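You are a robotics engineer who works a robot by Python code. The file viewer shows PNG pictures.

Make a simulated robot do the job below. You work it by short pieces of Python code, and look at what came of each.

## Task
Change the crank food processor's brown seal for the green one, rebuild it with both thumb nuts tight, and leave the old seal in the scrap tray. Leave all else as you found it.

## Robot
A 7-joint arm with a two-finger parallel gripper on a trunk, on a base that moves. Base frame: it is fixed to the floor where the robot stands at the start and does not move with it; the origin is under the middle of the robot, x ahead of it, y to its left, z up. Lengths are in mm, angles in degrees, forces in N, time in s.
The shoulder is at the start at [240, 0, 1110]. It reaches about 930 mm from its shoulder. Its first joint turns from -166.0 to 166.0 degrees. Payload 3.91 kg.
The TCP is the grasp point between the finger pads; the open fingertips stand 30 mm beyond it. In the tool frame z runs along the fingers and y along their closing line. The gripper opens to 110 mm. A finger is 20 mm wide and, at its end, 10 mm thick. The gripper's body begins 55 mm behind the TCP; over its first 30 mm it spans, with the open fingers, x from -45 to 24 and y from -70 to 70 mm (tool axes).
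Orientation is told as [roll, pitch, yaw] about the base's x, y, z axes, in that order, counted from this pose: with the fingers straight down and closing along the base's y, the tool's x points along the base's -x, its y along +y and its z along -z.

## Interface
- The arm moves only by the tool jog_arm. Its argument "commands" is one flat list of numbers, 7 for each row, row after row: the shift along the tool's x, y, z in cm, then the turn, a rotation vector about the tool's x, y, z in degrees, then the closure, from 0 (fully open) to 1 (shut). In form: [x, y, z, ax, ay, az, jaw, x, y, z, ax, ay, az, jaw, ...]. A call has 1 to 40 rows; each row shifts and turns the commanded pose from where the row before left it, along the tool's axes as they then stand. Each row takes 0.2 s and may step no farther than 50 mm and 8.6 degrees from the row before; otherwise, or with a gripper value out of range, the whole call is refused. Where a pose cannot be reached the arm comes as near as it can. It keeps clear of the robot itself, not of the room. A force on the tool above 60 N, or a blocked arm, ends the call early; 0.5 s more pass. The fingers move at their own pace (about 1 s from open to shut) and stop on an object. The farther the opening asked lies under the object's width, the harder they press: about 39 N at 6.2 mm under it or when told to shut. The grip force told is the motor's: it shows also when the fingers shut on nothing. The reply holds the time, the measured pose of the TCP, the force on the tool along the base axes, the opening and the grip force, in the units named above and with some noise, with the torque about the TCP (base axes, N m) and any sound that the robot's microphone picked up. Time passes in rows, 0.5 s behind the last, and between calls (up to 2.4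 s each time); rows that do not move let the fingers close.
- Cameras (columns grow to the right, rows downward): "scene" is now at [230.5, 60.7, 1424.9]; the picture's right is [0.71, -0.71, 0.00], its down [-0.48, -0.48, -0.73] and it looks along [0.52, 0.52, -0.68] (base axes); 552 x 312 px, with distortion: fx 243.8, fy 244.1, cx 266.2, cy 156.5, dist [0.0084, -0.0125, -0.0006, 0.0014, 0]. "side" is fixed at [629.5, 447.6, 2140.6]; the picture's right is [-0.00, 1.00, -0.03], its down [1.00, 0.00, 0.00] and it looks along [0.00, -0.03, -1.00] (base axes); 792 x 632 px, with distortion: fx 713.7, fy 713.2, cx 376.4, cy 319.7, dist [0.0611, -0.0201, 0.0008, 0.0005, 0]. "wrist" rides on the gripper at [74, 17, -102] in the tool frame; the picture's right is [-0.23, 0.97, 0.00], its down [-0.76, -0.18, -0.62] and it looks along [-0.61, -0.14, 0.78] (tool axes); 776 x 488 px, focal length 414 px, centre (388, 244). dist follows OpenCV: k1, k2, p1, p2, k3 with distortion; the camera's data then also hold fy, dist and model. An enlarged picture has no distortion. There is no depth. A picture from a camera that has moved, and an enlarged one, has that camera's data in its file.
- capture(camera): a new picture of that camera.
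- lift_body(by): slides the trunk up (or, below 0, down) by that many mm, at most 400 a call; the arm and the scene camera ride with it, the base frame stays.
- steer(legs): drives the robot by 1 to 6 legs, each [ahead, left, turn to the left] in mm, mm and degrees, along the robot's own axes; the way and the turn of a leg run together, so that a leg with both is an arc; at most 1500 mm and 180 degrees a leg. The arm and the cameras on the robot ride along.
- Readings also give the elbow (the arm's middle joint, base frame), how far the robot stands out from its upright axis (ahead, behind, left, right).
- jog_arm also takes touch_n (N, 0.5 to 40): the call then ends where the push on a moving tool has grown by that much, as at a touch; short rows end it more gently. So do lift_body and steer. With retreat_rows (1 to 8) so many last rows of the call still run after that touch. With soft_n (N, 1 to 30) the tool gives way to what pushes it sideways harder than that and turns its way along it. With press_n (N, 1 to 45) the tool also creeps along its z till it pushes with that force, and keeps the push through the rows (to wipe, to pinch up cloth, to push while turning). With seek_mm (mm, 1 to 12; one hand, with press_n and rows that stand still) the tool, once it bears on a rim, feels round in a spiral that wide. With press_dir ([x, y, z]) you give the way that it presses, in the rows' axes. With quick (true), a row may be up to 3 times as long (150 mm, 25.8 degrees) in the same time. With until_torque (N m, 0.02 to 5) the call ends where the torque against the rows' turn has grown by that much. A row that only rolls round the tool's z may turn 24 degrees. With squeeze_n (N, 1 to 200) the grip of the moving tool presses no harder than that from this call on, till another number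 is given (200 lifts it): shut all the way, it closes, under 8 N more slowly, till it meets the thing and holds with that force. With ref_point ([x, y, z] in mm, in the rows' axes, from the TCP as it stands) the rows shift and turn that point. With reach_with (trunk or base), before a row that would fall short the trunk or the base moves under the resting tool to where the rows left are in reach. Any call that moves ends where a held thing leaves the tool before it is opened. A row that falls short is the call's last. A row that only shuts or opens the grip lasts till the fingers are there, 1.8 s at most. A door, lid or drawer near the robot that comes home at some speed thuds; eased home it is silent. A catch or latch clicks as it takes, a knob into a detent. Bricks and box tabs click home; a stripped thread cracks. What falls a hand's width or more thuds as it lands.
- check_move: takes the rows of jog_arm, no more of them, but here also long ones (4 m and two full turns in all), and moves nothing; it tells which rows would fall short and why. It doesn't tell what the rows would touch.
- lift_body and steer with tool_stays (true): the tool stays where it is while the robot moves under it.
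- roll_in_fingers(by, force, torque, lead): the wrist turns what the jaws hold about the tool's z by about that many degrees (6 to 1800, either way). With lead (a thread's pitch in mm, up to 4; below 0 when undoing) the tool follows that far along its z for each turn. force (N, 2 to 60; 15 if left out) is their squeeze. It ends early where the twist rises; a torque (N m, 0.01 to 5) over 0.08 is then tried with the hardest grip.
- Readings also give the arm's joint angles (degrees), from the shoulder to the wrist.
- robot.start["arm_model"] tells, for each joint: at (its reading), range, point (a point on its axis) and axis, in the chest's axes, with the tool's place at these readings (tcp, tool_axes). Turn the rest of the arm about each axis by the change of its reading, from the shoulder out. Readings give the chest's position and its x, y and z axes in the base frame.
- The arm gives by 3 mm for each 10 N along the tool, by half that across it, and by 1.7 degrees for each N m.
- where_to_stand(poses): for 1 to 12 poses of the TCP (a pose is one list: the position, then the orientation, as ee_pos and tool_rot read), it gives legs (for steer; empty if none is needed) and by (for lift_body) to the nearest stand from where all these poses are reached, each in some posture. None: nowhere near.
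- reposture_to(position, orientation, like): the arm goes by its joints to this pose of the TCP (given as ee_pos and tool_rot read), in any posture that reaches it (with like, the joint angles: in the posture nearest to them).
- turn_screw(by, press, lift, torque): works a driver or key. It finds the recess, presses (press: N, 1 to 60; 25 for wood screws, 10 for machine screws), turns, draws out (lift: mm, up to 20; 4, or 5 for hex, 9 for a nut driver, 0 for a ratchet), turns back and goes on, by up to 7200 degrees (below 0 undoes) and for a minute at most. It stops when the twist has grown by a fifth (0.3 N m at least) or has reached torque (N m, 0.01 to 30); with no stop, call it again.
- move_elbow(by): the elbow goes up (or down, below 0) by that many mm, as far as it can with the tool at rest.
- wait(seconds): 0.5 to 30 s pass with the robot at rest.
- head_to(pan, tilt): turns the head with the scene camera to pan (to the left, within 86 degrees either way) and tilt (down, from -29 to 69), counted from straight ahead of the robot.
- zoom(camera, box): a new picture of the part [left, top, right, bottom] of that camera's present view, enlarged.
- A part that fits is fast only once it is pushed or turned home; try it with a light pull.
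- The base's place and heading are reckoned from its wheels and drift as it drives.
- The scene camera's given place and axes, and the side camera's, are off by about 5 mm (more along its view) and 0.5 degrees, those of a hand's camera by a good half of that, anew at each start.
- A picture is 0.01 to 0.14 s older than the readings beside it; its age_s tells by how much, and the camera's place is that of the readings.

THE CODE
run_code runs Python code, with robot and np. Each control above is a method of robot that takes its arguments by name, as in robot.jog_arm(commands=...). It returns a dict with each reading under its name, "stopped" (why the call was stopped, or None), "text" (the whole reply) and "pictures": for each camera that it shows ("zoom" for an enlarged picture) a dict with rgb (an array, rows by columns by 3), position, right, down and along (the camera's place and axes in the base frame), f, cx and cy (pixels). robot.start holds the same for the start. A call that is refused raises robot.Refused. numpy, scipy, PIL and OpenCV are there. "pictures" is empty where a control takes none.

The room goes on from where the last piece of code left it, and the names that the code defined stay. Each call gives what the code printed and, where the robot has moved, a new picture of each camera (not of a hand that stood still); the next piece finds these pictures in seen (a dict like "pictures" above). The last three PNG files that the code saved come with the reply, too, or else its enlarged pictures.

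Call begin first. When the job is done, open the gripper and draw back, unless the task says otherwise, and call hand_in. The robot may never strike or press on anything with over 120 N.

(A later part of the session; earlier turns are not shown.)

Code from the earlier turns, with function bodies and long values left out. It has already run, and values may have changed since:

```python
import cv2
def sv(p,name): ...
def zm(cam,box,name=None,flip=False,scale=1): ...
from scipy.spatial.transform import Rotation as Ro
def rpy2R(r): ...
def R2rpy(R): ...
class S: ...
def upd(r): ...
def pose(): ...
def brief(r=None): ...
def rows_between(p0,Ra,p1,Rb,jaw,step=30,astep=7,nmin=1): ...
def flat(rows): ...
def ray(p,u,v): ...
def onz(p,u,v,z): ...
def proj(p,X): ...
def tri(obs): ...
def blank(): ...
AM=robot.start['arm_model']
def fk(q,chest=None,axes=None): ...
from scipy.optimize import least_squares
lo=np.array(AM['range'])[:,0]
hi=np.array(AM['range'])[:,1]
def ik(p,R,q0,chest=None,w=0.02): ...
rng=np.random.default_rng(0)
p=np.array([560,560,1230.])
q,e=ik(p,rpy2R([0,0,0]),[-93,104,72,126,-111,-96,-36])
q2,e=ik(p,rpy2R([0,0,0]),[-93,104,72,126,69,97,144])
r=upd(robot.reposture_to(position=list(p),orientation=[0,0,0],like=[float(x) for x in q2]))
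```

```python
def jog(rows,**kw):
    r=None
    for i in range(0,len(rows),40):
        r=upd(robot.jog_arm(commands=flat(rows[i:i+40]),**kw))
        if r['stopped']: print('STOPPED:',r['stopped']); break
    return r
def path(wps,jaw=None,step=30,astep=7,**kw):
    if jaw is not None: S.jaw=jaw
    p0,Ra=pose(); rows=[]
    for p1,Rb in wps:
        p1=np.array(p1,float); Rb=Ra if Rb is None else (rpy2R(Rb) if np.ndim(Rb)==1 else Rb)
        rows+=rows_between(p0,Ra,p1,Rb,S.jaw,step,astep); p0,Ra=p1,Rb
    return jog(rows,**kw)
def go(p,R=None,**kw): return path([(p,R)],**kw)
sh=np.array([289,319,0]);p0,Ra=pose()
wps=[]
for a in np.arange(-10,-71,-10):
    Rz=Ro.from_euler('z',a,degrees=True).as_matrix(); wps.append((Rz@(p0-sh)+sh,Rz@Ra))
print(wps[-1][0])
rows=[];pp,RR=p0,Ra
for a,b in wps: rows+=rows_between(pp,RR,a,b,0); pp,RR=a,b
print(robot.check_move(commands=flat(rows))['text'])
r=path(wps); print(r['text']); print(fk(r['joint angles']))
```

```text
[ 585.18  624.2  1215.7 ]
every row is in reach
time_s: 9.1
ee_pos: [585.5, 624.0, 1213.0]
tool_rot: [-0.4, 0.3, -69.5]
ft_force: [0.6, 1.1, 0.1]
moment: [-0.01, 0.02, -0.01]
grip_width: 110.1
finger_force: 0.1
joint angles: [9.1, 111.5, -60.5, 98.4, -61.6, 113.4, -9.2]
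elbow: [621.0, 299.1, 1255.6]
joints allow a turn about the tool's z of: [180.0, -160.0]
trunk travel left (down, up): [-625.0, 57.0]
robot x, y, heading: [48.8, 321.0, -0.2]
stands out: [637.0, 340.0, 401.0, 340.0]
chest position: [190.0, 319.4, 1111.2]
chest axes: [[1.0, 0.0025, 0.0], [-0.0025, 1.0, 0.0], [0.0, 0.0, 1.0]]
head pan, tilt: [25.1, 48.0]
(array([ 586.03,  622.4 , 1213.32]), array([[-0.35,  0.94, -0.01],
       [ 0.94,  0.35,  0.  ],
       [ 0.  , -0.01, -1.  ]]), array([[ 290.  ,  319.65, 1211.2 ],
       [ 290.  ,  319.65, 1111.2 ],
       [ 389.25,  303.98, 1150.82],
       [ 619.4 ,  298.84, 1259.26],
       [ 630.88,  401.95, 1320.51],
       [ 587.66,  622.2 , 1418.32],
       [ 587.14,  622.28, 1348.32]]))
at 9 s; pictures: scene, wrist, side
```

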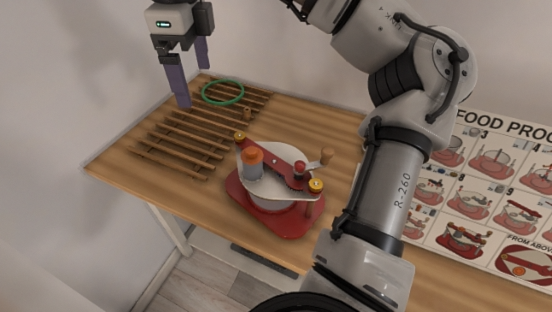

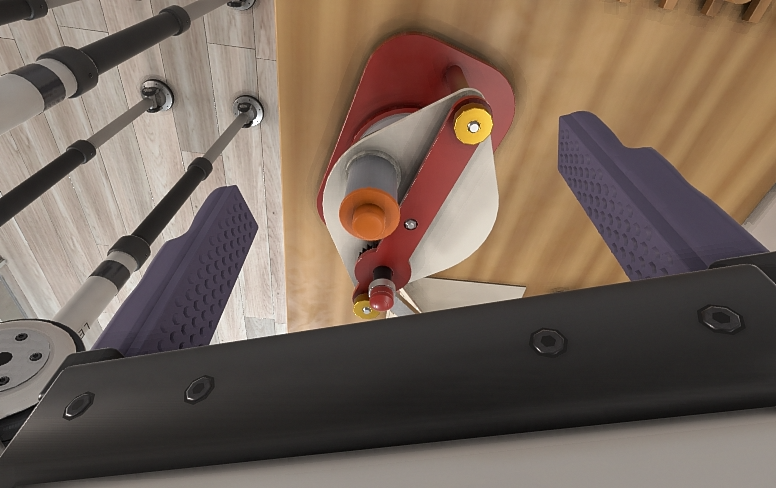

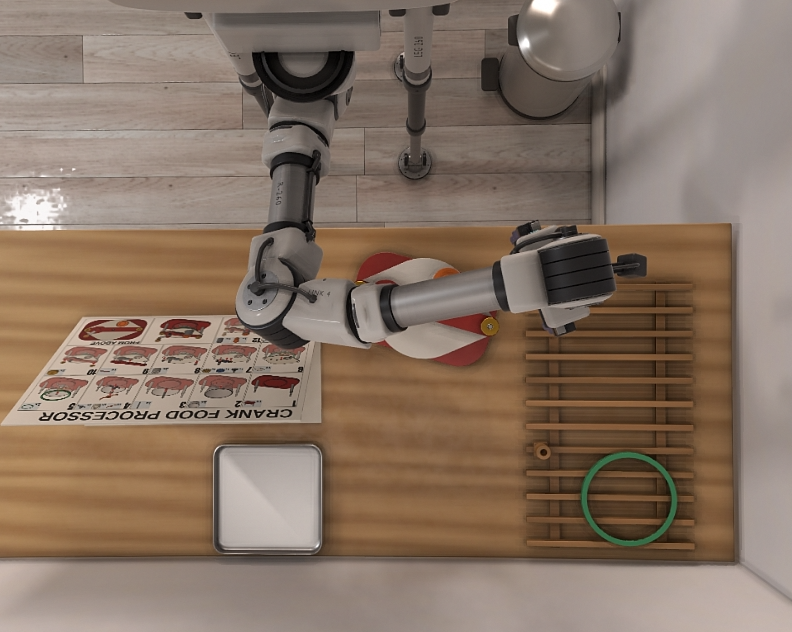

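```python
w=robot.start['pictures']['wrist'];Rs=rpy2R(robot.start['tool_rot'])
CAMt=Rs.T@(w['position']-np.array(robot.start['ee_pos'])); CAMR=Rs.T@np.array([w['right'],w['down'],w['along']]).T
print(CAMt,CAMR)
def Rt(yaw,tilt=0):  # tilt>0 : fingers swing toward where the camera looks
    return rpy2R([0,0,yaw])@Ro.from_euler('y',-tilt,degrees=True).as_matrix()
def lookpose(T,yaw,tilt,dist):
    R=Rt(yaw,tilt); c=np.array(T)-R@CAMR[:,2]*dist; return c-R@CAMt,R
def chk(wps):
    p0,Ra=pose(); rows=[]
    for p1,Rb in wps:
        Rb=Ra if Rb is None else (rpy2R(Rb) if np.ndim(Rb)==1 else Rb)
        rows+=rows_between(p0,Ra,np.array(p1,float),Rb,S.jaw,1000,170); p0,Ra=np.array(p1,float),Rb
    return robot.check_move(commands=flat(rows))['text']
def cen(p,X,half,name=None,cam='wrist',scale=1):
    u,v=proj(p,X); H,W=p['rgb'].shape[:2]; hv=half*H/W
    u=min(max(u,half),W-half); v=min(max(v,hv),H-hv)
    return zm(cam,[float(u-half),float(v-hv),float(u+half),float(v+hv)],name,scale=scale)
C=np.array([614,486,1000.])
p,R=lookpose(C,-135,40,330); print(p,R[:,2],R@CAMR[:,2])
print(chk([(p+[0,0,120],R),(p,R)]))
r=path([(p+[0,0,120],R),(p,R)]); brief(); print(r['joint angles'],r['elbow'])
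w=robot.capture(camera='wrist')['pictures']['wrist']
V={}
V['a']=cen(w,C,150,'a.png',scale=1.8)
```

```text
[  74.83   15.39 -103.13] [[-0.22 -0.76 -0.61]
 [ 0.97 -0.18 -0.14]
 [-0.   -0.62  0.78]]
[ 773.7   603.12 1038.71] [-0.45 -0.45 -0.77] [-0.78 -0.59 -0.21]
would fall short: row 1, 2 (row 1: joint 2, 6 at its end (1 is at the shoulder); short by 116.0 mm and 45.0 degrees; another posture of the arm reaches the last pose; with reach_with the robot looks for a place from which the rows are in reach)
t 10.6 pos [663.6, 614.7, 1189.4] rot [-6.2, -16.1, -95.0] F [-0.5, 0.0, -0.2] M [0.01, -0.02, -0.01] w 110.1 ff 0.1 stop None
   >> out of reach, approached as far as the arm can: row 5 (row 5: joint 2, 6 at its end (1 is at the shoulder); short by 8.0 mm and 3.0 degrees)
   >> joints allow a turn about the tool's z of: [170.0, -160.0]
[5.1, 123.4, -86.1, 79.7, -52.6, 115.3, -4.3] [591.6, 328.6, 1312.0]
at 11 s; pictures: scene, wrist, side, a.png
```

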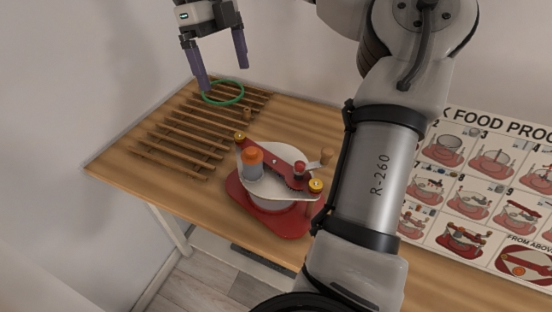

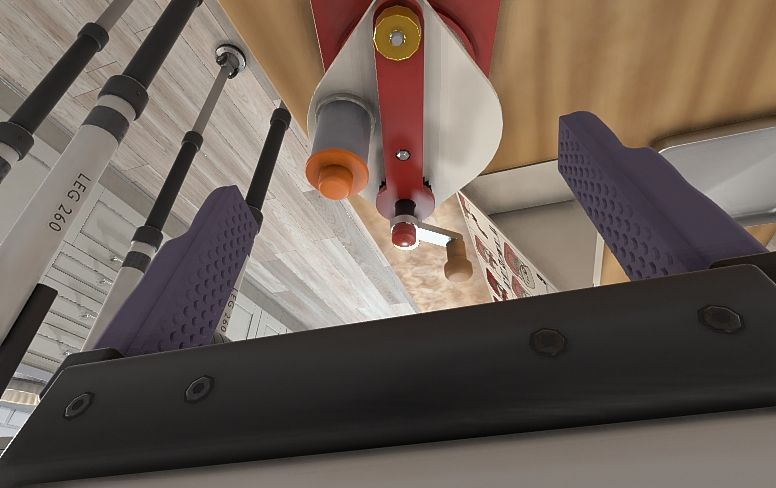

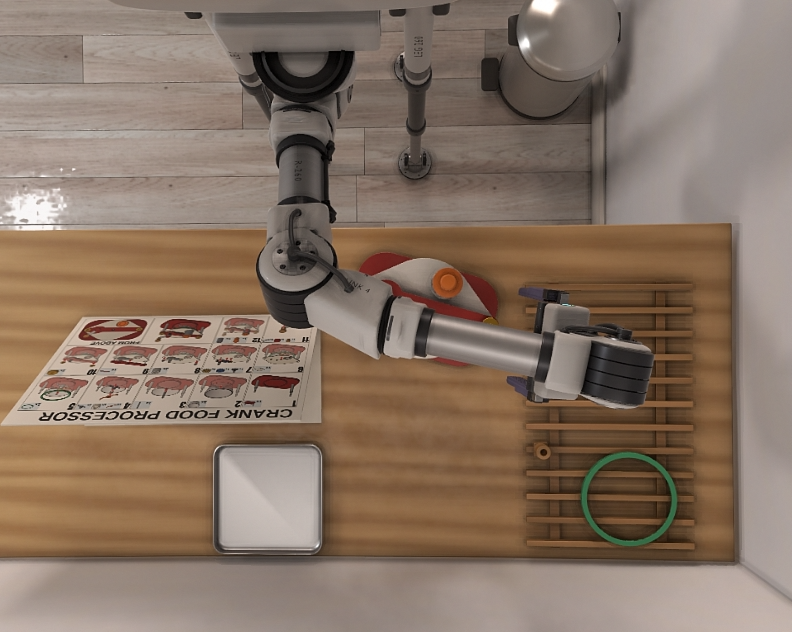

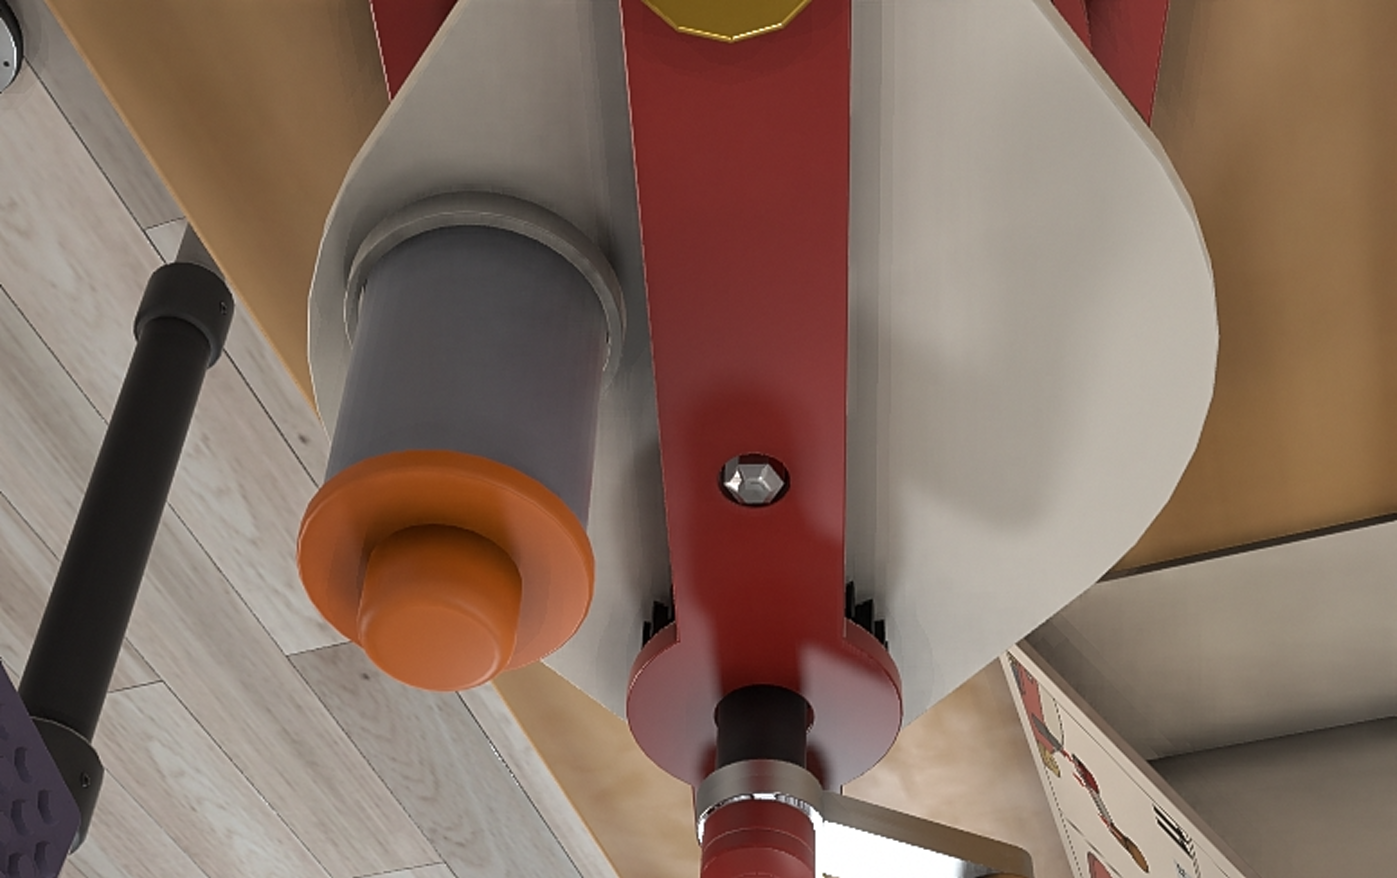

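```python
go([640,620,1180],[0,0,-80]); brief()
L=[]
for i in range(8):
    r=upd(robot.jog_arm(commands=[0,0,0,0,0,0,0])); w=r['pictures']['wrist'] if 'wrist' in r['pictures'] else robot.capture(camera='wrist')['pictures']['wrist']
    p,R=pose(); print(r['ee_pos'],r['tool_rot'],r['ft_force'],w['position'],R.T@(w['position']-p),r['chest position'],r['joint angles'])
r=robot.capture(camera='wrist'); print(r.keys())
print(r['pictures']['wrist']['right'].tolist())
```

```text
t 11.8 pos [639.2, 621.8, 1181.4] rot [0.6, -0.1, -80.2] F [0.3, 0.3, 0.7] M [-0.01, 0.01, 0.02] w 110.1 ff 0.1 stop None
   >> joints allow a turn about the tool's z of: [180.0, -160.0]
[639.5, 621.8, 1181.3] [0.6, 0.0, -80.2] [1.1, 0.9, -0.3] [ 640.9  697.  1284. ] [  73.86   15.25 -102.55] [189.3, 320.9, 1109.1] [14.4, 117.8, -72.1, 95.6, -60.3, 103.0, -10.7]
[639.4, 621.9, 1181.3] [0.5, 0.0, -80.2] [-0.6, -0.5, 0.6] [ 640.9  697.1 1283.9] [  73.85   15.17 -102.47] [189.3, 320.9, 1109.1] [14.4, 117.8, -72.1, 95.5, -60.3, 103.0, -10.6]
[639.4, 621.9, 1181.3] [0.6, 0.0, -80.2] [0.9, -0.3, -0.2] [ 640.9  697.2 1283.9] [  73.95   15.37 -102.44] [189.2, 320.9, 1109.1] [14.4, 117.8, -72.1, 95.5, -60.3, 103.0, -10.6]
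[639.4, 621.9, 1181.3] [0.6, 0.0, -80.2] [-0.2, 0.4, 0.2] [ 640.9  697.1 1283.9] [  73.85   15.35 -102.44] [189.3, 320.9, 1109.1] [14.4, 117.8, -72.1, 95.5, -60.3, 103.0, -10.6]
[639.4, 621.9, 1181.3] [0.6, 0.0, -80.2] [-0.1, 0.5, 0.6] [ 640.9  697.1 1283.9] [  73.85   15.35 -102.44] [189.3, 320.9, 1109.1] [14.4, 117.8, -72.1, 95.5, -60.3, 103.0, -10.6]
[639.4, 621.9, 1181.3] [0.6, 0.0, -80.2] [-0.7, -0.3, 0.0] [ 640.9  697.1 1283.9] [  73.85   15.35 -102.44] [189.3, 320.9, 1109.1] [14.4, 117.8, -72.1, 95.5, -60.3, 103.0, -10.6]
[639.4, 621.9, 1181.3] [0.6, 0.0, -80.2] [-0.6, -0.3, 0.2] [ 640.9  697.2 1283.9] [  73.95   15.37 -102.44] [189.3, 320.9, 1109.1] [14.4, 117.8, -72.1, 95.5, -60.3, 103.0, -10.6]
[639.4, 621.9, 1181.3] [0.6, 0.0, -80.2] [-0.6, 0.1, -0.4] [ 640.9  697.1 1283.9] [  73.85   15.35 -102.44] [189.3, 320.9, 1109.1] [14.4, 117.8, -72.1, 95.5, -60.3, 103.0, -10.6]
dict_keys(['stopped', 'text', 'taken', 'pictures'])
[0.9984, -0.0576, 0.0078]
at 14 s; pictures: scene, wrist, side
```

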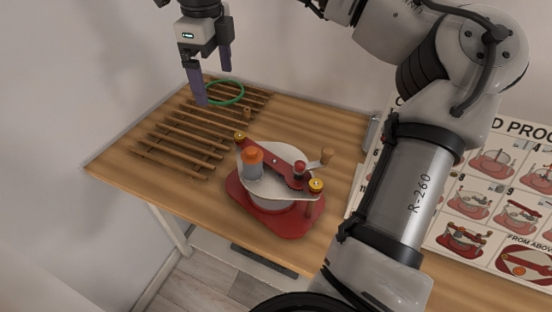

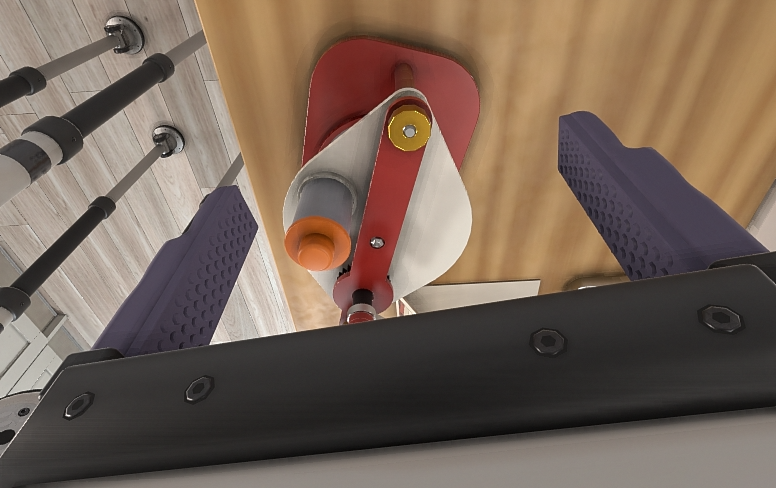

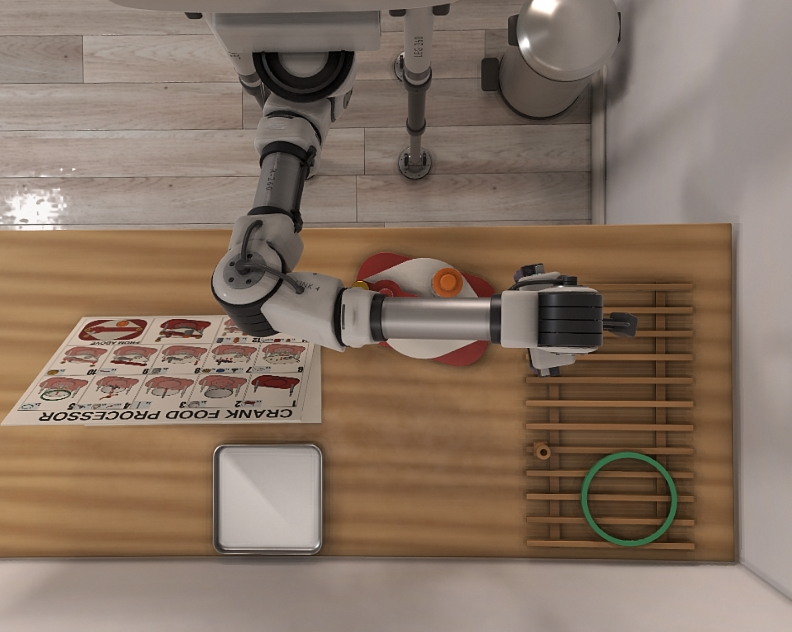

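```python
def err(p,R):
    a,b=pose(); return np.array(p)-a, np.degrees(Ro.from_matrix(R@b.T).as_rotvec())
def asR(R): return pose()[1] if R is None else (rpy2R(R) if np.ndim(R)==1 else R)
def fine(p,R=None,tol=0.25,atol=0.15,n=4,verb=False):
    R=asR(R); p=np.array(p,float)
    for i in range(n):
        e,a=err(p,R)
        if verb: print('  e',e,a)
        if np.linalg.norm(e)<tol and np.linalg.norm(a)<atol: break
        r=go(p,R)
        if r['stopped']: break
    return err(p,R)
for p,R in (([660,600,1170],[0,0,-100]),([660,600,1150],[0,0,-100]),([665,600,1150],[0,0,-100]),([665,599,1150],[0,0,-100]),([600,560,1160],[0,0,-45])):
    print(p); go(p,R); print(fine(p,R,verb=True))
    w=robot.capture(camera='wrist')['pictures']['wrist'];a,b=pose();print('cam',b.T@(w['position']-a), (b.T@w['along']).round(4).tolist(), 'fk',fk(S.last['joint angles'])[0]-a)
```

```text
[660, 600, 1170]
  e [-0.4 -0.4  0.1] [ 0.11 -0.53  0.  ]
  e [-0.7  1.2  0.4] [-0.21 -0.06 -0.1 ]
  e [2.9 0.1 1.8] [ 0.23  0.16 -0.1 ]
  e [-0.8 -0.3 -0.4] [-0.21 -0.06  0.3 ]
(array([-0.2,  0.2, -0.7]), array([ 0.21,  0.06, -0.1 ]))
cam [  73.18   17.9  -102.73] [-0.6048, -0.1418, 0.7837] fk [ 1.65  0.08 -0.83]
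[660, 600, 1150]
  e [-0.4  0.4 -1.2] [-0.21 -0.06 -0.1 ]
  e [0.  0.5 0.6] [ 0.23  0.16 -0.1 ]
  e [-0.4  0.2 -0.4] [-0.1   0.02  0.1 ]
  e [ 0.8 -2.2  0.1] [-0.21 -0.06 -0.  ]
(array([-1.8,  1.1, -1. ]), array([ 0.12,  0.08, -0.1 ]))
cam [  73.69   15.71 -100.9 ] [-0.6072, -0.1431, 0.7815] fk [ 0.33  0.1  -1.18]
[665, 600, 1150]
  e [-0.3 -0.2  1.2] [ 0.1  -0.02 -0.1 ]
  e [ 0.3  1.4 -0.9] [-0.1   0.02  0.1 ]
  e [ 0.4 -0.7  1.2] [0.  0.  0.1]
  e [ 0.4 -0.5  1.2] [0.  0.  0.1]
(array([ 0.6,  1.2, -0.2]), array([0. , 0. , 0.1]))
cam [  73.07   18.47 -103.1 ] [-0.6057, -0.1447, 0.7824] fk [1.62 0.76 0.44]
[665, 599, 1150]
  e [-0.5 -1.4 -1.5] [ 0.   0.  -0.3]
  e [-0.8 -1.   0.6] [0.  0.  0.3]
  e [1.3 1.  0.2] [-0.08  0.12 -0.2 ]
  e [0.  1.3 0.4] [-0.08  0.12 -0.3 ]
(array([-0.3, -1.1, -1.2]), array([-0.02, -0.1 ,  0.2 ]))
cam [  73.11   15.93 -101.43] [-0.6067, -0.1409, 0.7823] fk [ 1.55 -0.08 -0.63]
[600, 560, 1160]
  e [-0.8 -0.1  0.4] [ 0.   0.  -0.2]
  e [ 1.5 -1.1  0.1] [ 0.14 -0.    0.  ]
  e [-0.5  0.9  1. ] [ 0.07 -0.07 -0.  ]
  e [-0.6 -0.6 -1.1] [ 0.14 -0.    0.  ]
(array([ 0.1, -1.4, -0.3]), array([ 0.14, -0.  ,  0.  ]))
cam [  73.22   16.23 -101.56] [-0.6067, -0.143, 0.7819] fk [ 1.13 -1.36  1.11]
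at 29 s; pictures: scene, wrist, side
```

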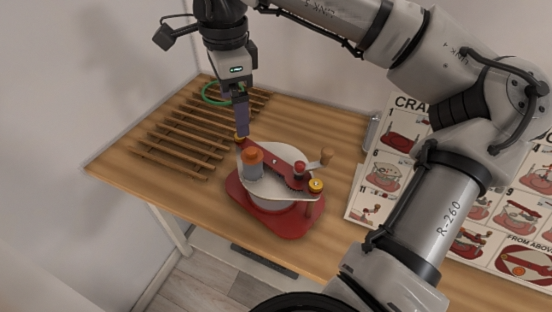

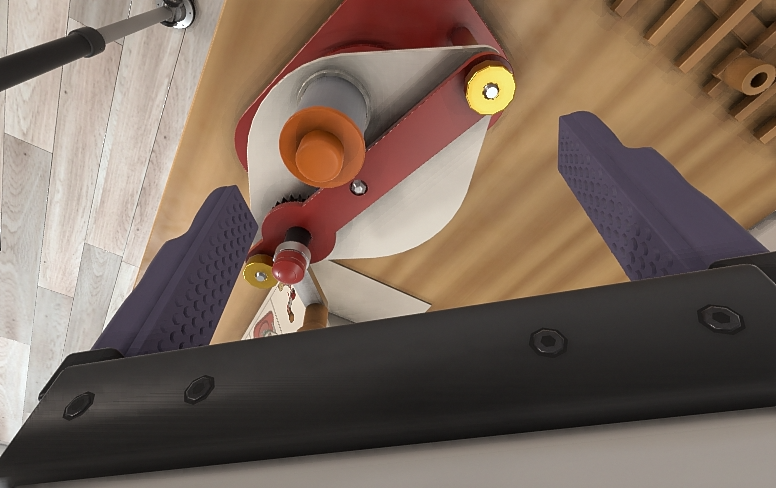

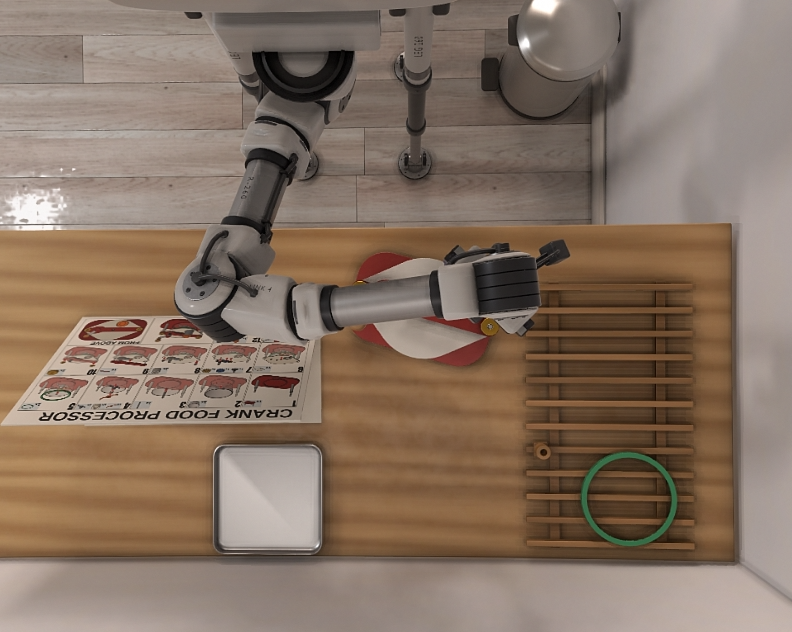

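```python
a0,b0=pose();w0=robot.capture(camera='wrist')['pictures']['wrist']
cum=np.zeros(3)
for d in ([0.5,0,0],[0.5,0,0],[0.5,0,0],[0,0.5,0],[0,0.5,0],[0,-1,0],[0,0,1],[0,0,-1],[-1.5,0,0],[20,0,0],[-20,0,0],[0,20,0],[0,-20,0],[0,0,-20],[0,0,20]):
    r=upd(robot.jog_arm(commands=[d[0]/10,d[1]/10,d[2]/10,0,0,0,0])); cum+=d
    w=r['pictures'].get('wrist') or robot.capture(camera='wrist')['pictures']['wrist']
    print(cum,'ee',b0.T@(pose()[0]-a0)-cum,'cam',b0.T@(w['position']-w0['position'])-cum,r['tool_rot'],w['along'].tolist(),r['joint angles'],list(r['pictures']))
```

```text
[0.5 0.  0. ] ee [-0.5  0.   0. ] cam [-0.5  0.   0. ] [-0.1, -0.1, -45.0] [0.3278, -0.5321, -0.7807] [23.0, 109.3, -62.7, 110.7, -61.1, 106.9, -38.0] []
[1. 0. 0.] ee [-1.  0.  0.] cam [-1.  0.  0.] [-0.1, -0.1, -45.0] [0.3277, -0.532, -0.7807] [23.0, 109.3, -62.7, 110.6, -61.1, 106.9, -38.0] []
[1.5 0.  0. ] ee [-1.57 -2.19  0.4 ] cam [-0.86 -1.06 -0.7 ] [-0.1, -0.1, -45.0] [0.3289, -0.5305, -0.7813] [22.9, 109.3, -62.6, 110.8, -61.0, 106.8, -37.7] []
[1.5 0.5 0. ] ee [-1.01 -0.71 -1.6 ] cam [-0.44 -0.58 -2.9 ] [-0.1, -0.1, -45.0] [0.3285, -0.5307, -0.7813] [22.8, 109.4, -62.6, 110.5, -61.0, 106.9, -37.9] []
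[1.5 1.  0. ] ee [-1.36 -1.85  0.  ] cam [-1.01 -0.51 -0.  ] [-0.1, -0.1, -45.0] [0.3291, -0.5326, -0.7797] [22.7, 109.4, -62.8, 110.6, -61.1, 106.8, -37.8] []
[1.5 0.  0. ] ee [-0.23 -1.55  0.6 ] cam [ 0.26  0.07 -1.6 ] [-0.1, -0.1, -45.0] [0.3283, -0.5317, -0.7807] [22.7, 109.4, -62.7, 110.7, -61.0, 106.8, -37.6] []
[1.5 0.  1. ] ee [-0.23 -1.55 -0.4 ] cam [ 0.19  0.14 -2.6 ] [-0.1, -0.1, -45.0] [0.3283, -0.5316, -0.7808] [22.7, 109.4, -62.7, 110.7, -61.0, 106.8, -37.6] []
[1.5 0.  0. ] ee [-0.3  -1.48  0.5 ] cam [ 0.19  0.14 -1.6 ] [-0.1, -0.1, -45.0] [0.3282, -0.5316, -0.7808] [22.7, 109.4, -62.7, 110.7, -61.0, 106.8, -37.7] []
[0. 0. 0.] ee [-0.99 -0.71  0.  ] cam [-0.07 -0.5  -1.7 ] [-0.1, 0.0, -45.0] [0.3275, -0.5317, -0.7811] [23.0, 109.3, -62.7, 110.6, -61.1, 106.9, -38.0] []
[20.  0.  0.] ee [ 0.79 -0.56  0.76] cam [-0.41 -0.21 -1.03] [-0.1, -0.1, -45.0] [0.3293, -0.5318, -0.7802] [20.7, 110.3, -63.1, 111.1, -60.4, 105.8, -35.3] []
[0. 0. 0.] ee [-0.92 -1.2  -0.9 ] cam [-1.13  0.42 -1.9 ] [-0.1, 0.0, -45.0] [0.3273, -0.5305, -0.782] [23.1, 109.3, -62.6, 110.6, -61.1, 106.9, -38.0] []
[ 0. 20.  0.] ee [-1.84 -0.2  -1.73] cam [-0.71 -0.35 -1.53] [-0.2, -0.1, -45.0] [0.3274, -0.5322, -0.7807] [20.6, 109.6, -64.4, 107.0, -62.5, 107.1, -39.7] []
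[0. 0. 0.] ee [-2.4  -0.99  0.71] cam [-1.13  0.42 -1.  ] [0.0, -0.1, -45.0] [0.3308, -0.5296, -0.7811] [23.2, 109.3, -62.6, 110.8, -61.2, 106.8, -38.1] []
[  0.   0. -20.] ee [-2.93 -3.5   0.11] cam [-1.24 -3.08 -1.69] [-0.1, 0.0, -45.0] [0.3277, -0.5309, -0.7815] [22.7, 110.8, -61.0, 108.5, -59.5, 108.5, -38.4] []
[0. 0. 0.] ee [-3.04 -2.05  1.01] cam [-1.91 -1.06 -1.89] [-0.1, -0.1, -45.0] [0.3292, -0.5316, -0.7804] [23.2, 109.3, -62.6, 110.8, -61.1, 106.9, -38.0] []
at 36 s; pictures: scene, wrist, side
```

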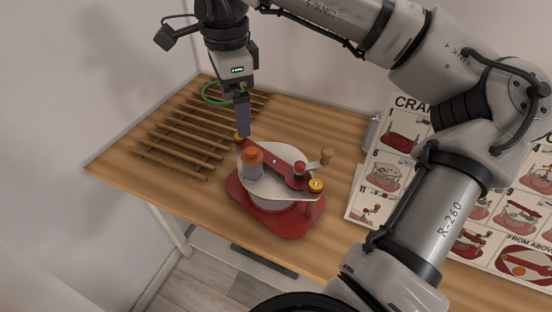

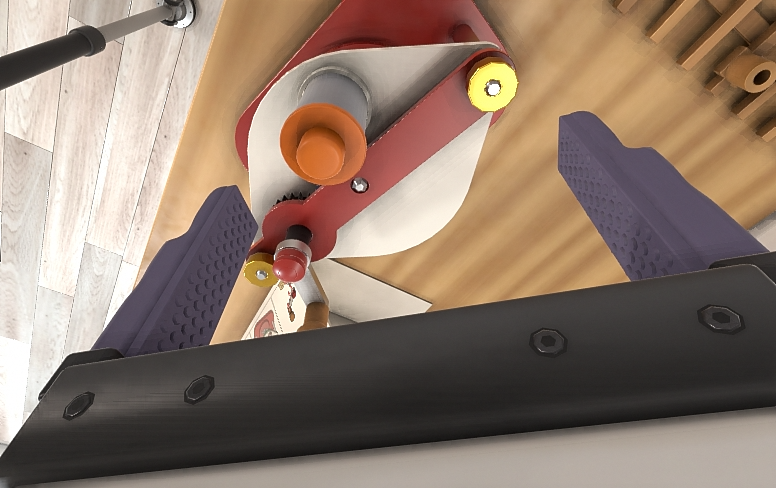

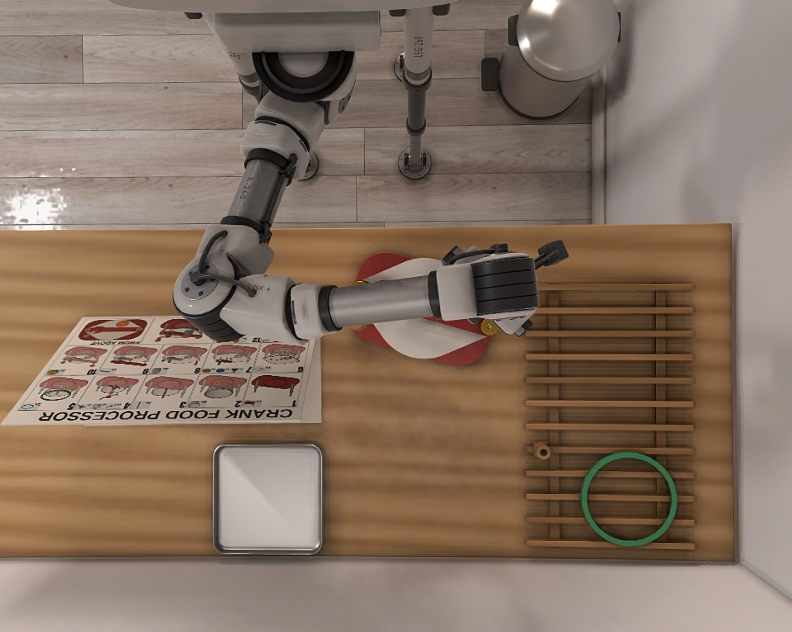

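```python
box=[430,50,560,132]
def gray(p): return cv2.cvtColor(p['rgb'],cv2.COLOR_RGB2GRAY).astype(np.float32)
p0_=zm('wrist',box); g0=gray(p0_); T=g0[90:380,230:530]
def shift():
    g=gray(zm('wrist',box)); m=cv2.matchTemplate(g,T,cv2.TM_CCOEFF_NORMED); _,s,_,l=cv2.minMaxLoc(m)
    return np.array([l[0]-230,l[1]-90])*235/p0_['f'],round(s,2)
cum=np.zeros(3)
for d in ([0,0,0],[0,.3,0],[0,.3,0],[0,.3,0],[0,.3,0],[0,-.3,0],[0,-.3,0],[0,-.3,0],[0,-.3,0],[0,20,0],[0,-20,0],[0,-20,0],[0,20,0],[20,0,0],[-20,0,0],[-20,0,0],[20,0,0],[0,0,-20],[0,0,20],[0,0,-20],[0,0,20],[0,0,0],[.5,0,0],[.5,0,0],[-.5,0,0],[-.5,0,0]):
    r=upd(robot.jog_arm(commands=[d[0]/10,d[1]/10,d[2]/10,0,0,0,0])); cum+=d
    if np.abs(cum).max()<5: print(d,cum,shift(),r['ee_pos'])
blank()
```

```text
[0, 0, 0] [0. 0. 0.] (array([-0.1 ,  0.19]), 0.99) [600.5, 557.9, 1159.7]
[0, 0.3, 0] [0.  0.3 0. ] (array([-1.43,  1.15]), 0.98) [600.0, 559.1, 1159.9]
[0, 0.3, 0] [0.  0.6 0. ] (array([-1.43,  1.15]), 0.98) [600.0, 559.0, 1159.9]
[0, 0.3, 0] [0.  0.9 0. ] (array([-1.34,  1.15]), 0.98) [600.0, 559.0, 1159.9]
[0, 0.3, 0] [0.  1.2 0. ] (array([-1.34,  1.15]), 0.98) [600.0, 559.0, 1159.8]
[0, -0.3, 0] [0.  0.9 0. ] (array([-1.34,  1.15]), 0.98) [600.0, 559.0, 1159.8]
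[0, -0.3, 0] [0.  0.6 0. ] (array([-1.34,  1.15]), 0.98) [600.0, 559.0, 1159.8]
[0, -0.3, 0] [0.  0.3 0. ] (array([-0.29,  1.24]), 0.98) [598.4, 558.9, 1161.4]
[0, -0.3, 0] [ 0. -0.  0.] (array([-0.29,  1.24]), 0.98) [598.4, 558.9, 1161.4]
[0, -20, 0] [0. 0. 0.] (array([-0.48,  1.91]), 0.98) [598.4, 560.5, 1160.5]
[0, 20, 0] [0. 0. 0.] (array([-1.24,  2.29]), 0.97) [598.8, 561.1, 1160.7]
[-20, 0, 0] [0. 0. 0.] (array([-0.57,  0.86]), 0.98) [599.8, 558.8, 1160.8]
[20, 0, 0] [0. 0. 0.] (array([-0.76, -0.86]), 0.99) [600.5, 557.2, 1162.8]
[0, 0, 20] [0. 0. 0.] (array([-1.43,  1.24]), 0.98) [600.6, 559.4, 1159.5]
[0, 0, 20] [0. 0. 0.] (array([-1.53,  0.86]), 0.98) [601.5, 559.6, 1160.8]
[0, 0, 0] [0. 0. 0.] (array([-1.91,  2.1 ]), 0.97) [601.1, 560.4, 1160.7]
[0.5, 0, 0] [0.5 0.  0. ] (array([-1.91,  2.  ]), 0.97) [601.1, 560.3, 1160.8]
[0.5, 0, 0] [1. 0. 0.] (array([-0.86,  2.2 ]), 0.97) [599.5, 560.6, 1160.2]
[-0.5, 0, 0] [0.5 0.  0. ] (array([-0.86,  2.1 ]), 0.97) [599.5, 560.6, 1160.2]
[-0.5, 0, 0] [0. 0. 0.] (array([-0.48,  1.34]), 0.99) [599.6, 559.7, 1159.5]
at 49 s; pictures: scene, wrist, side, z.png
```

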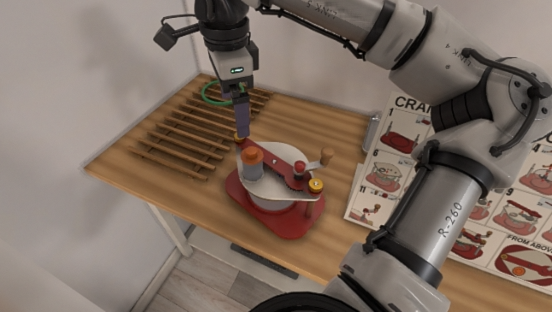

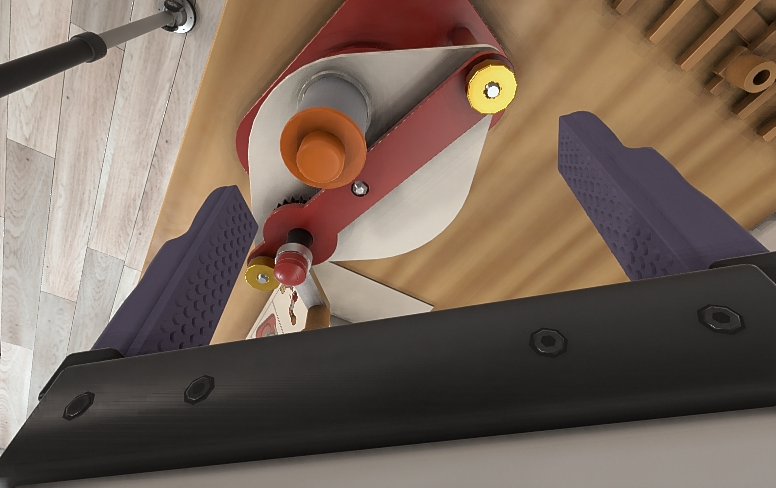

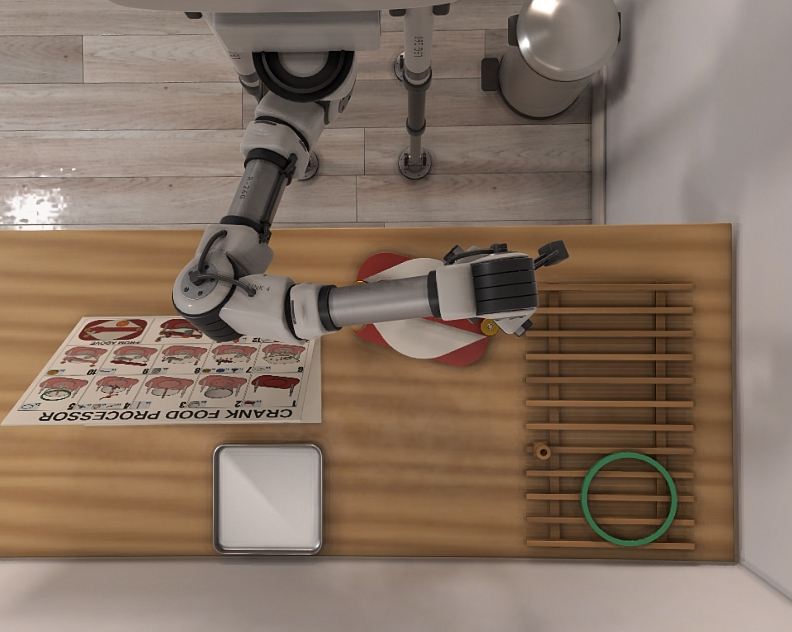

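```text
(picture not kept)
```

```python
S.cp,S.cR=np.array([599.9,559.4,1160.4]),rpy2R([-0.1,-0.1,-45.0])
def sync(): S.cp,S.cR=pose()
def advance(rows):
    for r in rows:
        S.cp=S.cp+S.cR@np.array(r[:3])*10; S.cR=S.cR@Ro.from_rotvec(np.radians(r[3:6])).as_matrix()
def jog(rows,**kw):
    r=None
    for i in range(0,len(rows),40):
        r=upd(robot.jog_arm(commands=flat(rows[i:i+40]),**kw)); advance(rows[i:i+40]); S.jaw=rows[min(i+39,len(rows)-1)][6]
        bad=('out of reach' in r['text'])
        if r['stopped'] or bad:
            print('STOPPED:',r['stopped'],'(out of reach)' if bad else ''); sync(); S.ok=False; return r
        if any(k in kw for k in('press_n','soft_n','seek_mm')): sync()
    S.ok=True
    return r
def asR(R): return S.cR if R is None else (rpy2R(R) if np.ndim(R)==1 else R)
def mkrows(wps,step,astep):
    p0,Ra=S.cp,S.cR; rows=[]
    for p1,Rb in wps:
        p1=np.array(p1,float); Rb=Ra if Rb is None else asR(Rb)
        rows+=rows_between(p0,Ra,p1,Rb,S.jaw,step,astep); p0,Ra=p1,Rb
    return rows
def chk(wps): return robot.check_move(commands=flat(mkrows(wps,1000,170)))['text']
def path(wps,jaw=None,step=30,astep=7,check=True,**kw):
    if jaw is not None: S.jaw=jaw
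    if check:
        t=chk(wps)
        if 'every row is in reach' not in t: raise RuntimeError(t)
    return jog(mkrows(wps,step,astep),**kw)
def go(p,R=None,**kw): return path([(p,R)],**kw)
def rel(d,**kw): return go(S.cp+np.array(d,float),check=False,**kw)
def grip(w,n=1,**kw):
    S.jaw=float(np.clip(1-w/110.,0,1)); return jog([[0,0,0,0,0,0,S.jaw]]*n,**kw)
def toolcam(p,ref):   # picture with its camera put in the tool frame
    q=dict(p); q['position']=CAMt; q['right'],q['down'],q['along']=CAMR.T; return q
CAMt=np.array([73.5,16.7,-102.])
CAMR=np.array([[-0.225,-0.763,-0.606],[0.974,-0.177,-0.141],[0,-0.622,0.783]]); u,_,vt=np.linalg.svd(CAMR); CAMR=u@vt
go([700,600,1160],[0,0,-60])
FC={}
ims=[]
for wd in (110,50,0):
    grip(wd,3); wdt=S.last['grip_width']
    w=toolcam(robot.capture(camera='wrist')['pictures']['wrist'],0); row=[]
    for sg in (-1,1):
        X=np.array([0,sg*(wdt/2+3),22]); p=toolcam(cen(w,X,65),0); im=p['rgb'].copy()
        for x in(-10,10):
            for z in (30,0):
                u,v=proj(p,[x,sg*wdt/2,z]); cv2.drawMarker(im,(int(round(u)),int(round(v))),(0,255,0),cv2.MARKER_CROSS,14,1)
        FC[wd,sg]=(p,wdt); row.append(im)
    ims.append(np.hstack(row)); print(wdt)
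sv(np.vstack(ims),'a.png'); grip(110)
```

```text
110.1
49.9
0.0
at 55 s; pictures: scene, wrist, side, a.png
```

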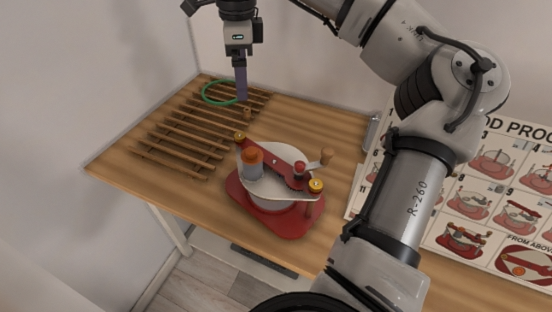

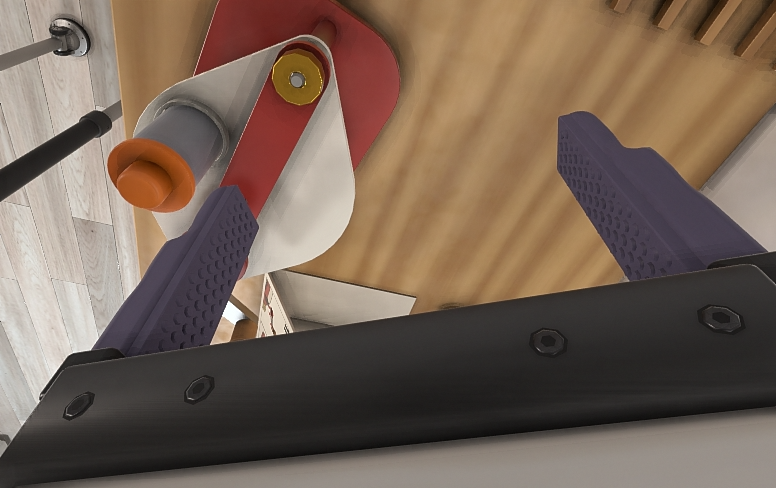

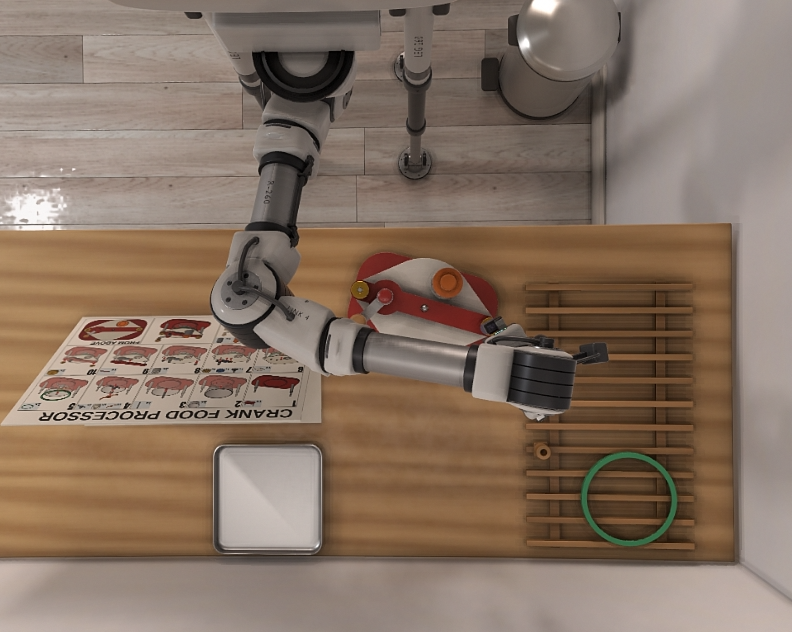

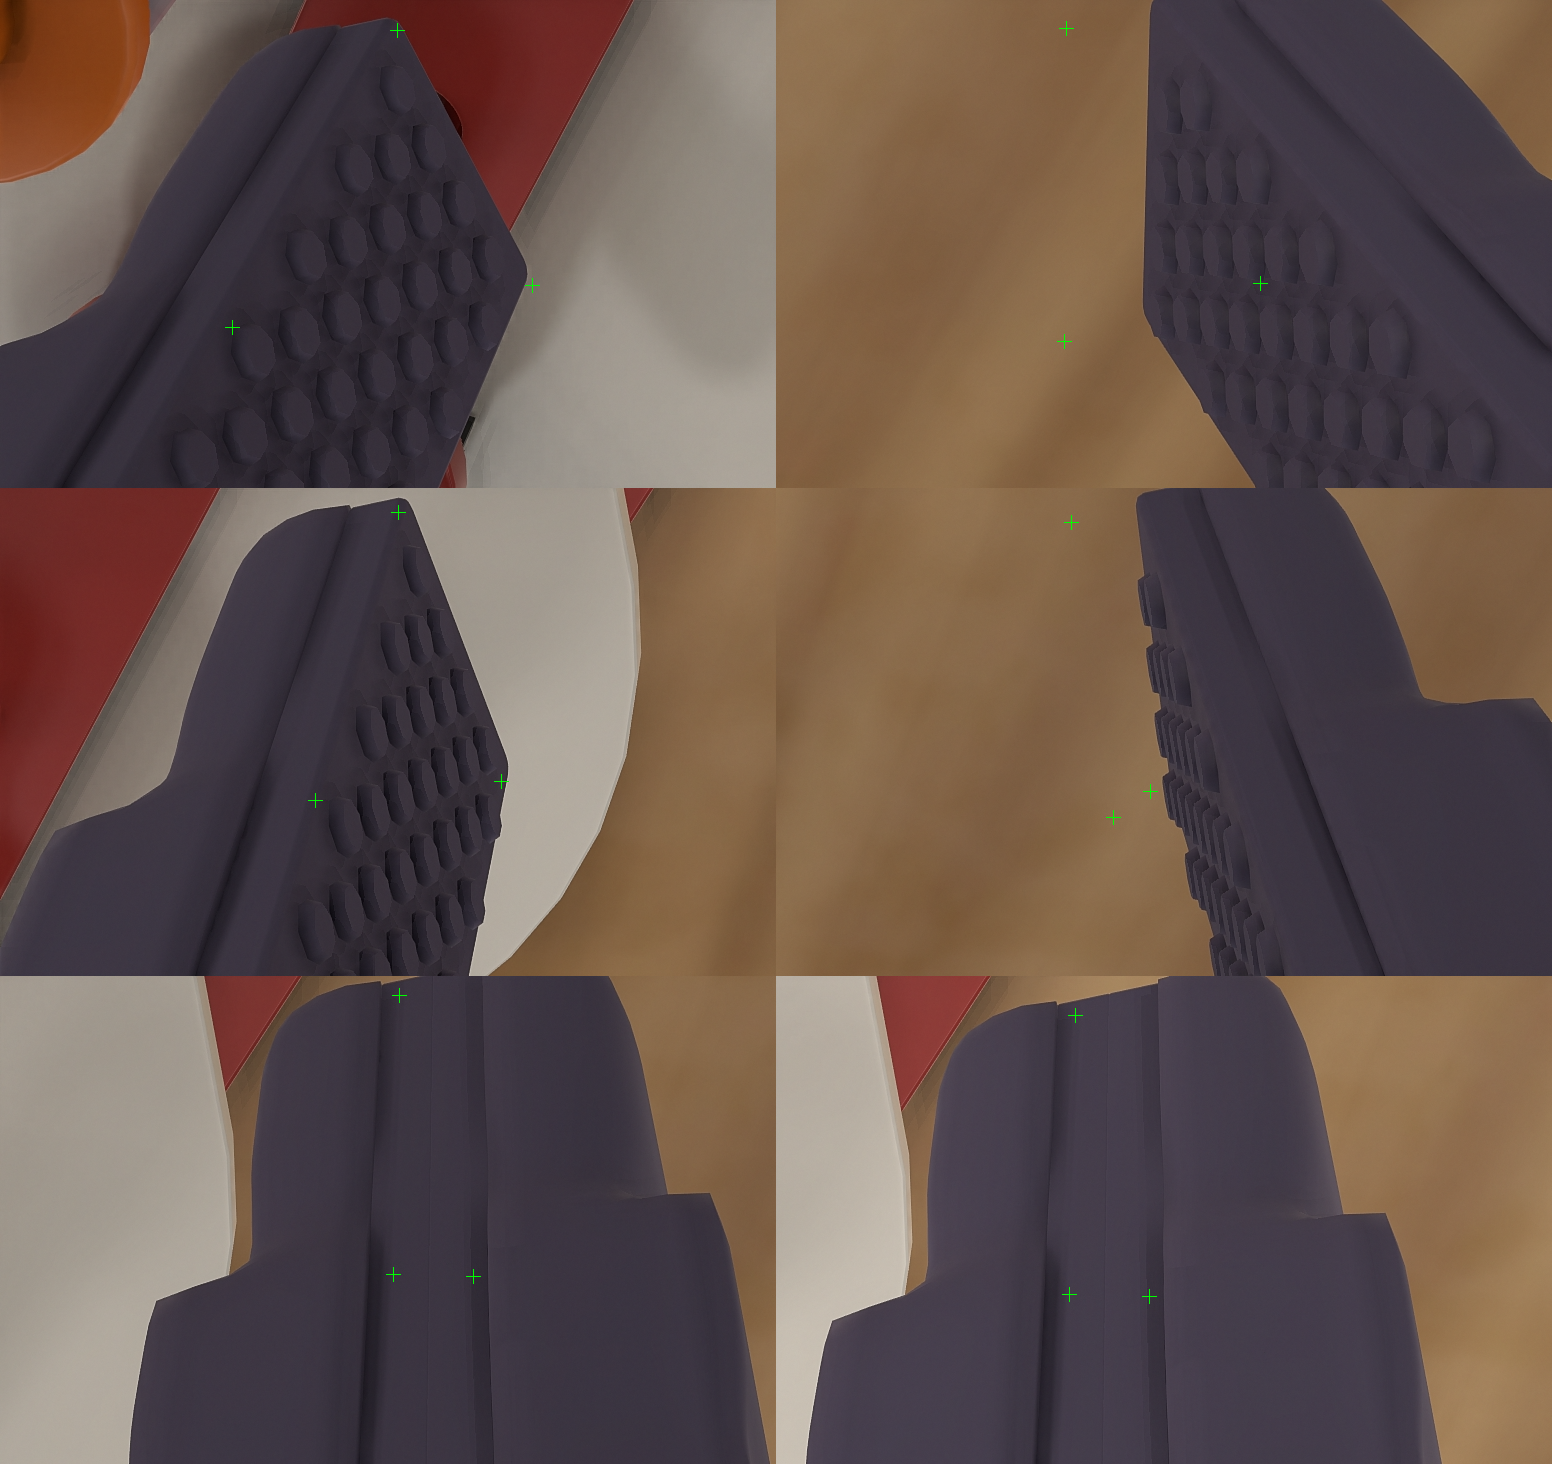

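```python
obs=[((110,-1),[10,-55.05,30],(397,15)),((110,-1),[-10,-55.05,30],(530,270)),((110,1),[-10,55.05,30],(367,315)),
((50,-1),[10,-24.95,30],(406,8)),((50,-1),[-10,-24.95,30],(510,277)),((50,1),[10,24.95,30],(360,7)),((0,1),[10,0,30],(333,18))]
def camp(p,t,Rm):
    q=dict(p); q['position']=t; q['right'],q['down'],q['along']=Rm.T; return q
def fres(x):
    t=CAMt+x[:3]; Rm=Ro.from_rotvec(np.radians(x[3:6])).as_matrix()@CAMR
    res=[]
    for k,X,uv in obs: res+=list((proj(camp(FC[k][0],t,Rm),np.array(X,float))-uv)/3)
    # seam line and right finger's end edge
    for k,A,B,uv in (((0,1),[10,0,30],[10,0,-20],(326,487)),((110,1),[10,55.05,30],[-10,55.05,30],(374,30))):
        a,b=proj(camp(FC[k][0],t,Rm),np.array([A,B],float)); d=(b-a)/np.linalg.norm(b-a); e=np.array(uv)-a; res.append((d[0]*e[1]-d[1]*e[0])/3)
    return np.r_[res,x[:3]/3,x[3:6]/0.3]
s=least_squares(fres,np.zeros(6)); print(s.x,s.fun*3); xf=s.x
print(np.sqrt(np.diag(np.linalg.inv(s.jac.T@s.jac))))
```

```text
[-2.61 -1.98  5.71  0.35 -0.45  0.04] [ -6.23  -3.24   2.11   6.71  -0.56   6.69   5.93  -6.04   8.67   5.65 -10.05  -3.35  -1.19  -5.12   1.31   0.71  -2.61  -1.98   5.71   3.48  -4.53
   0.42]
[0.58 0.33 0.39 0.12 0.26 0.1 ]
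at 55 s; pictures: none, as the robot has not moved
```

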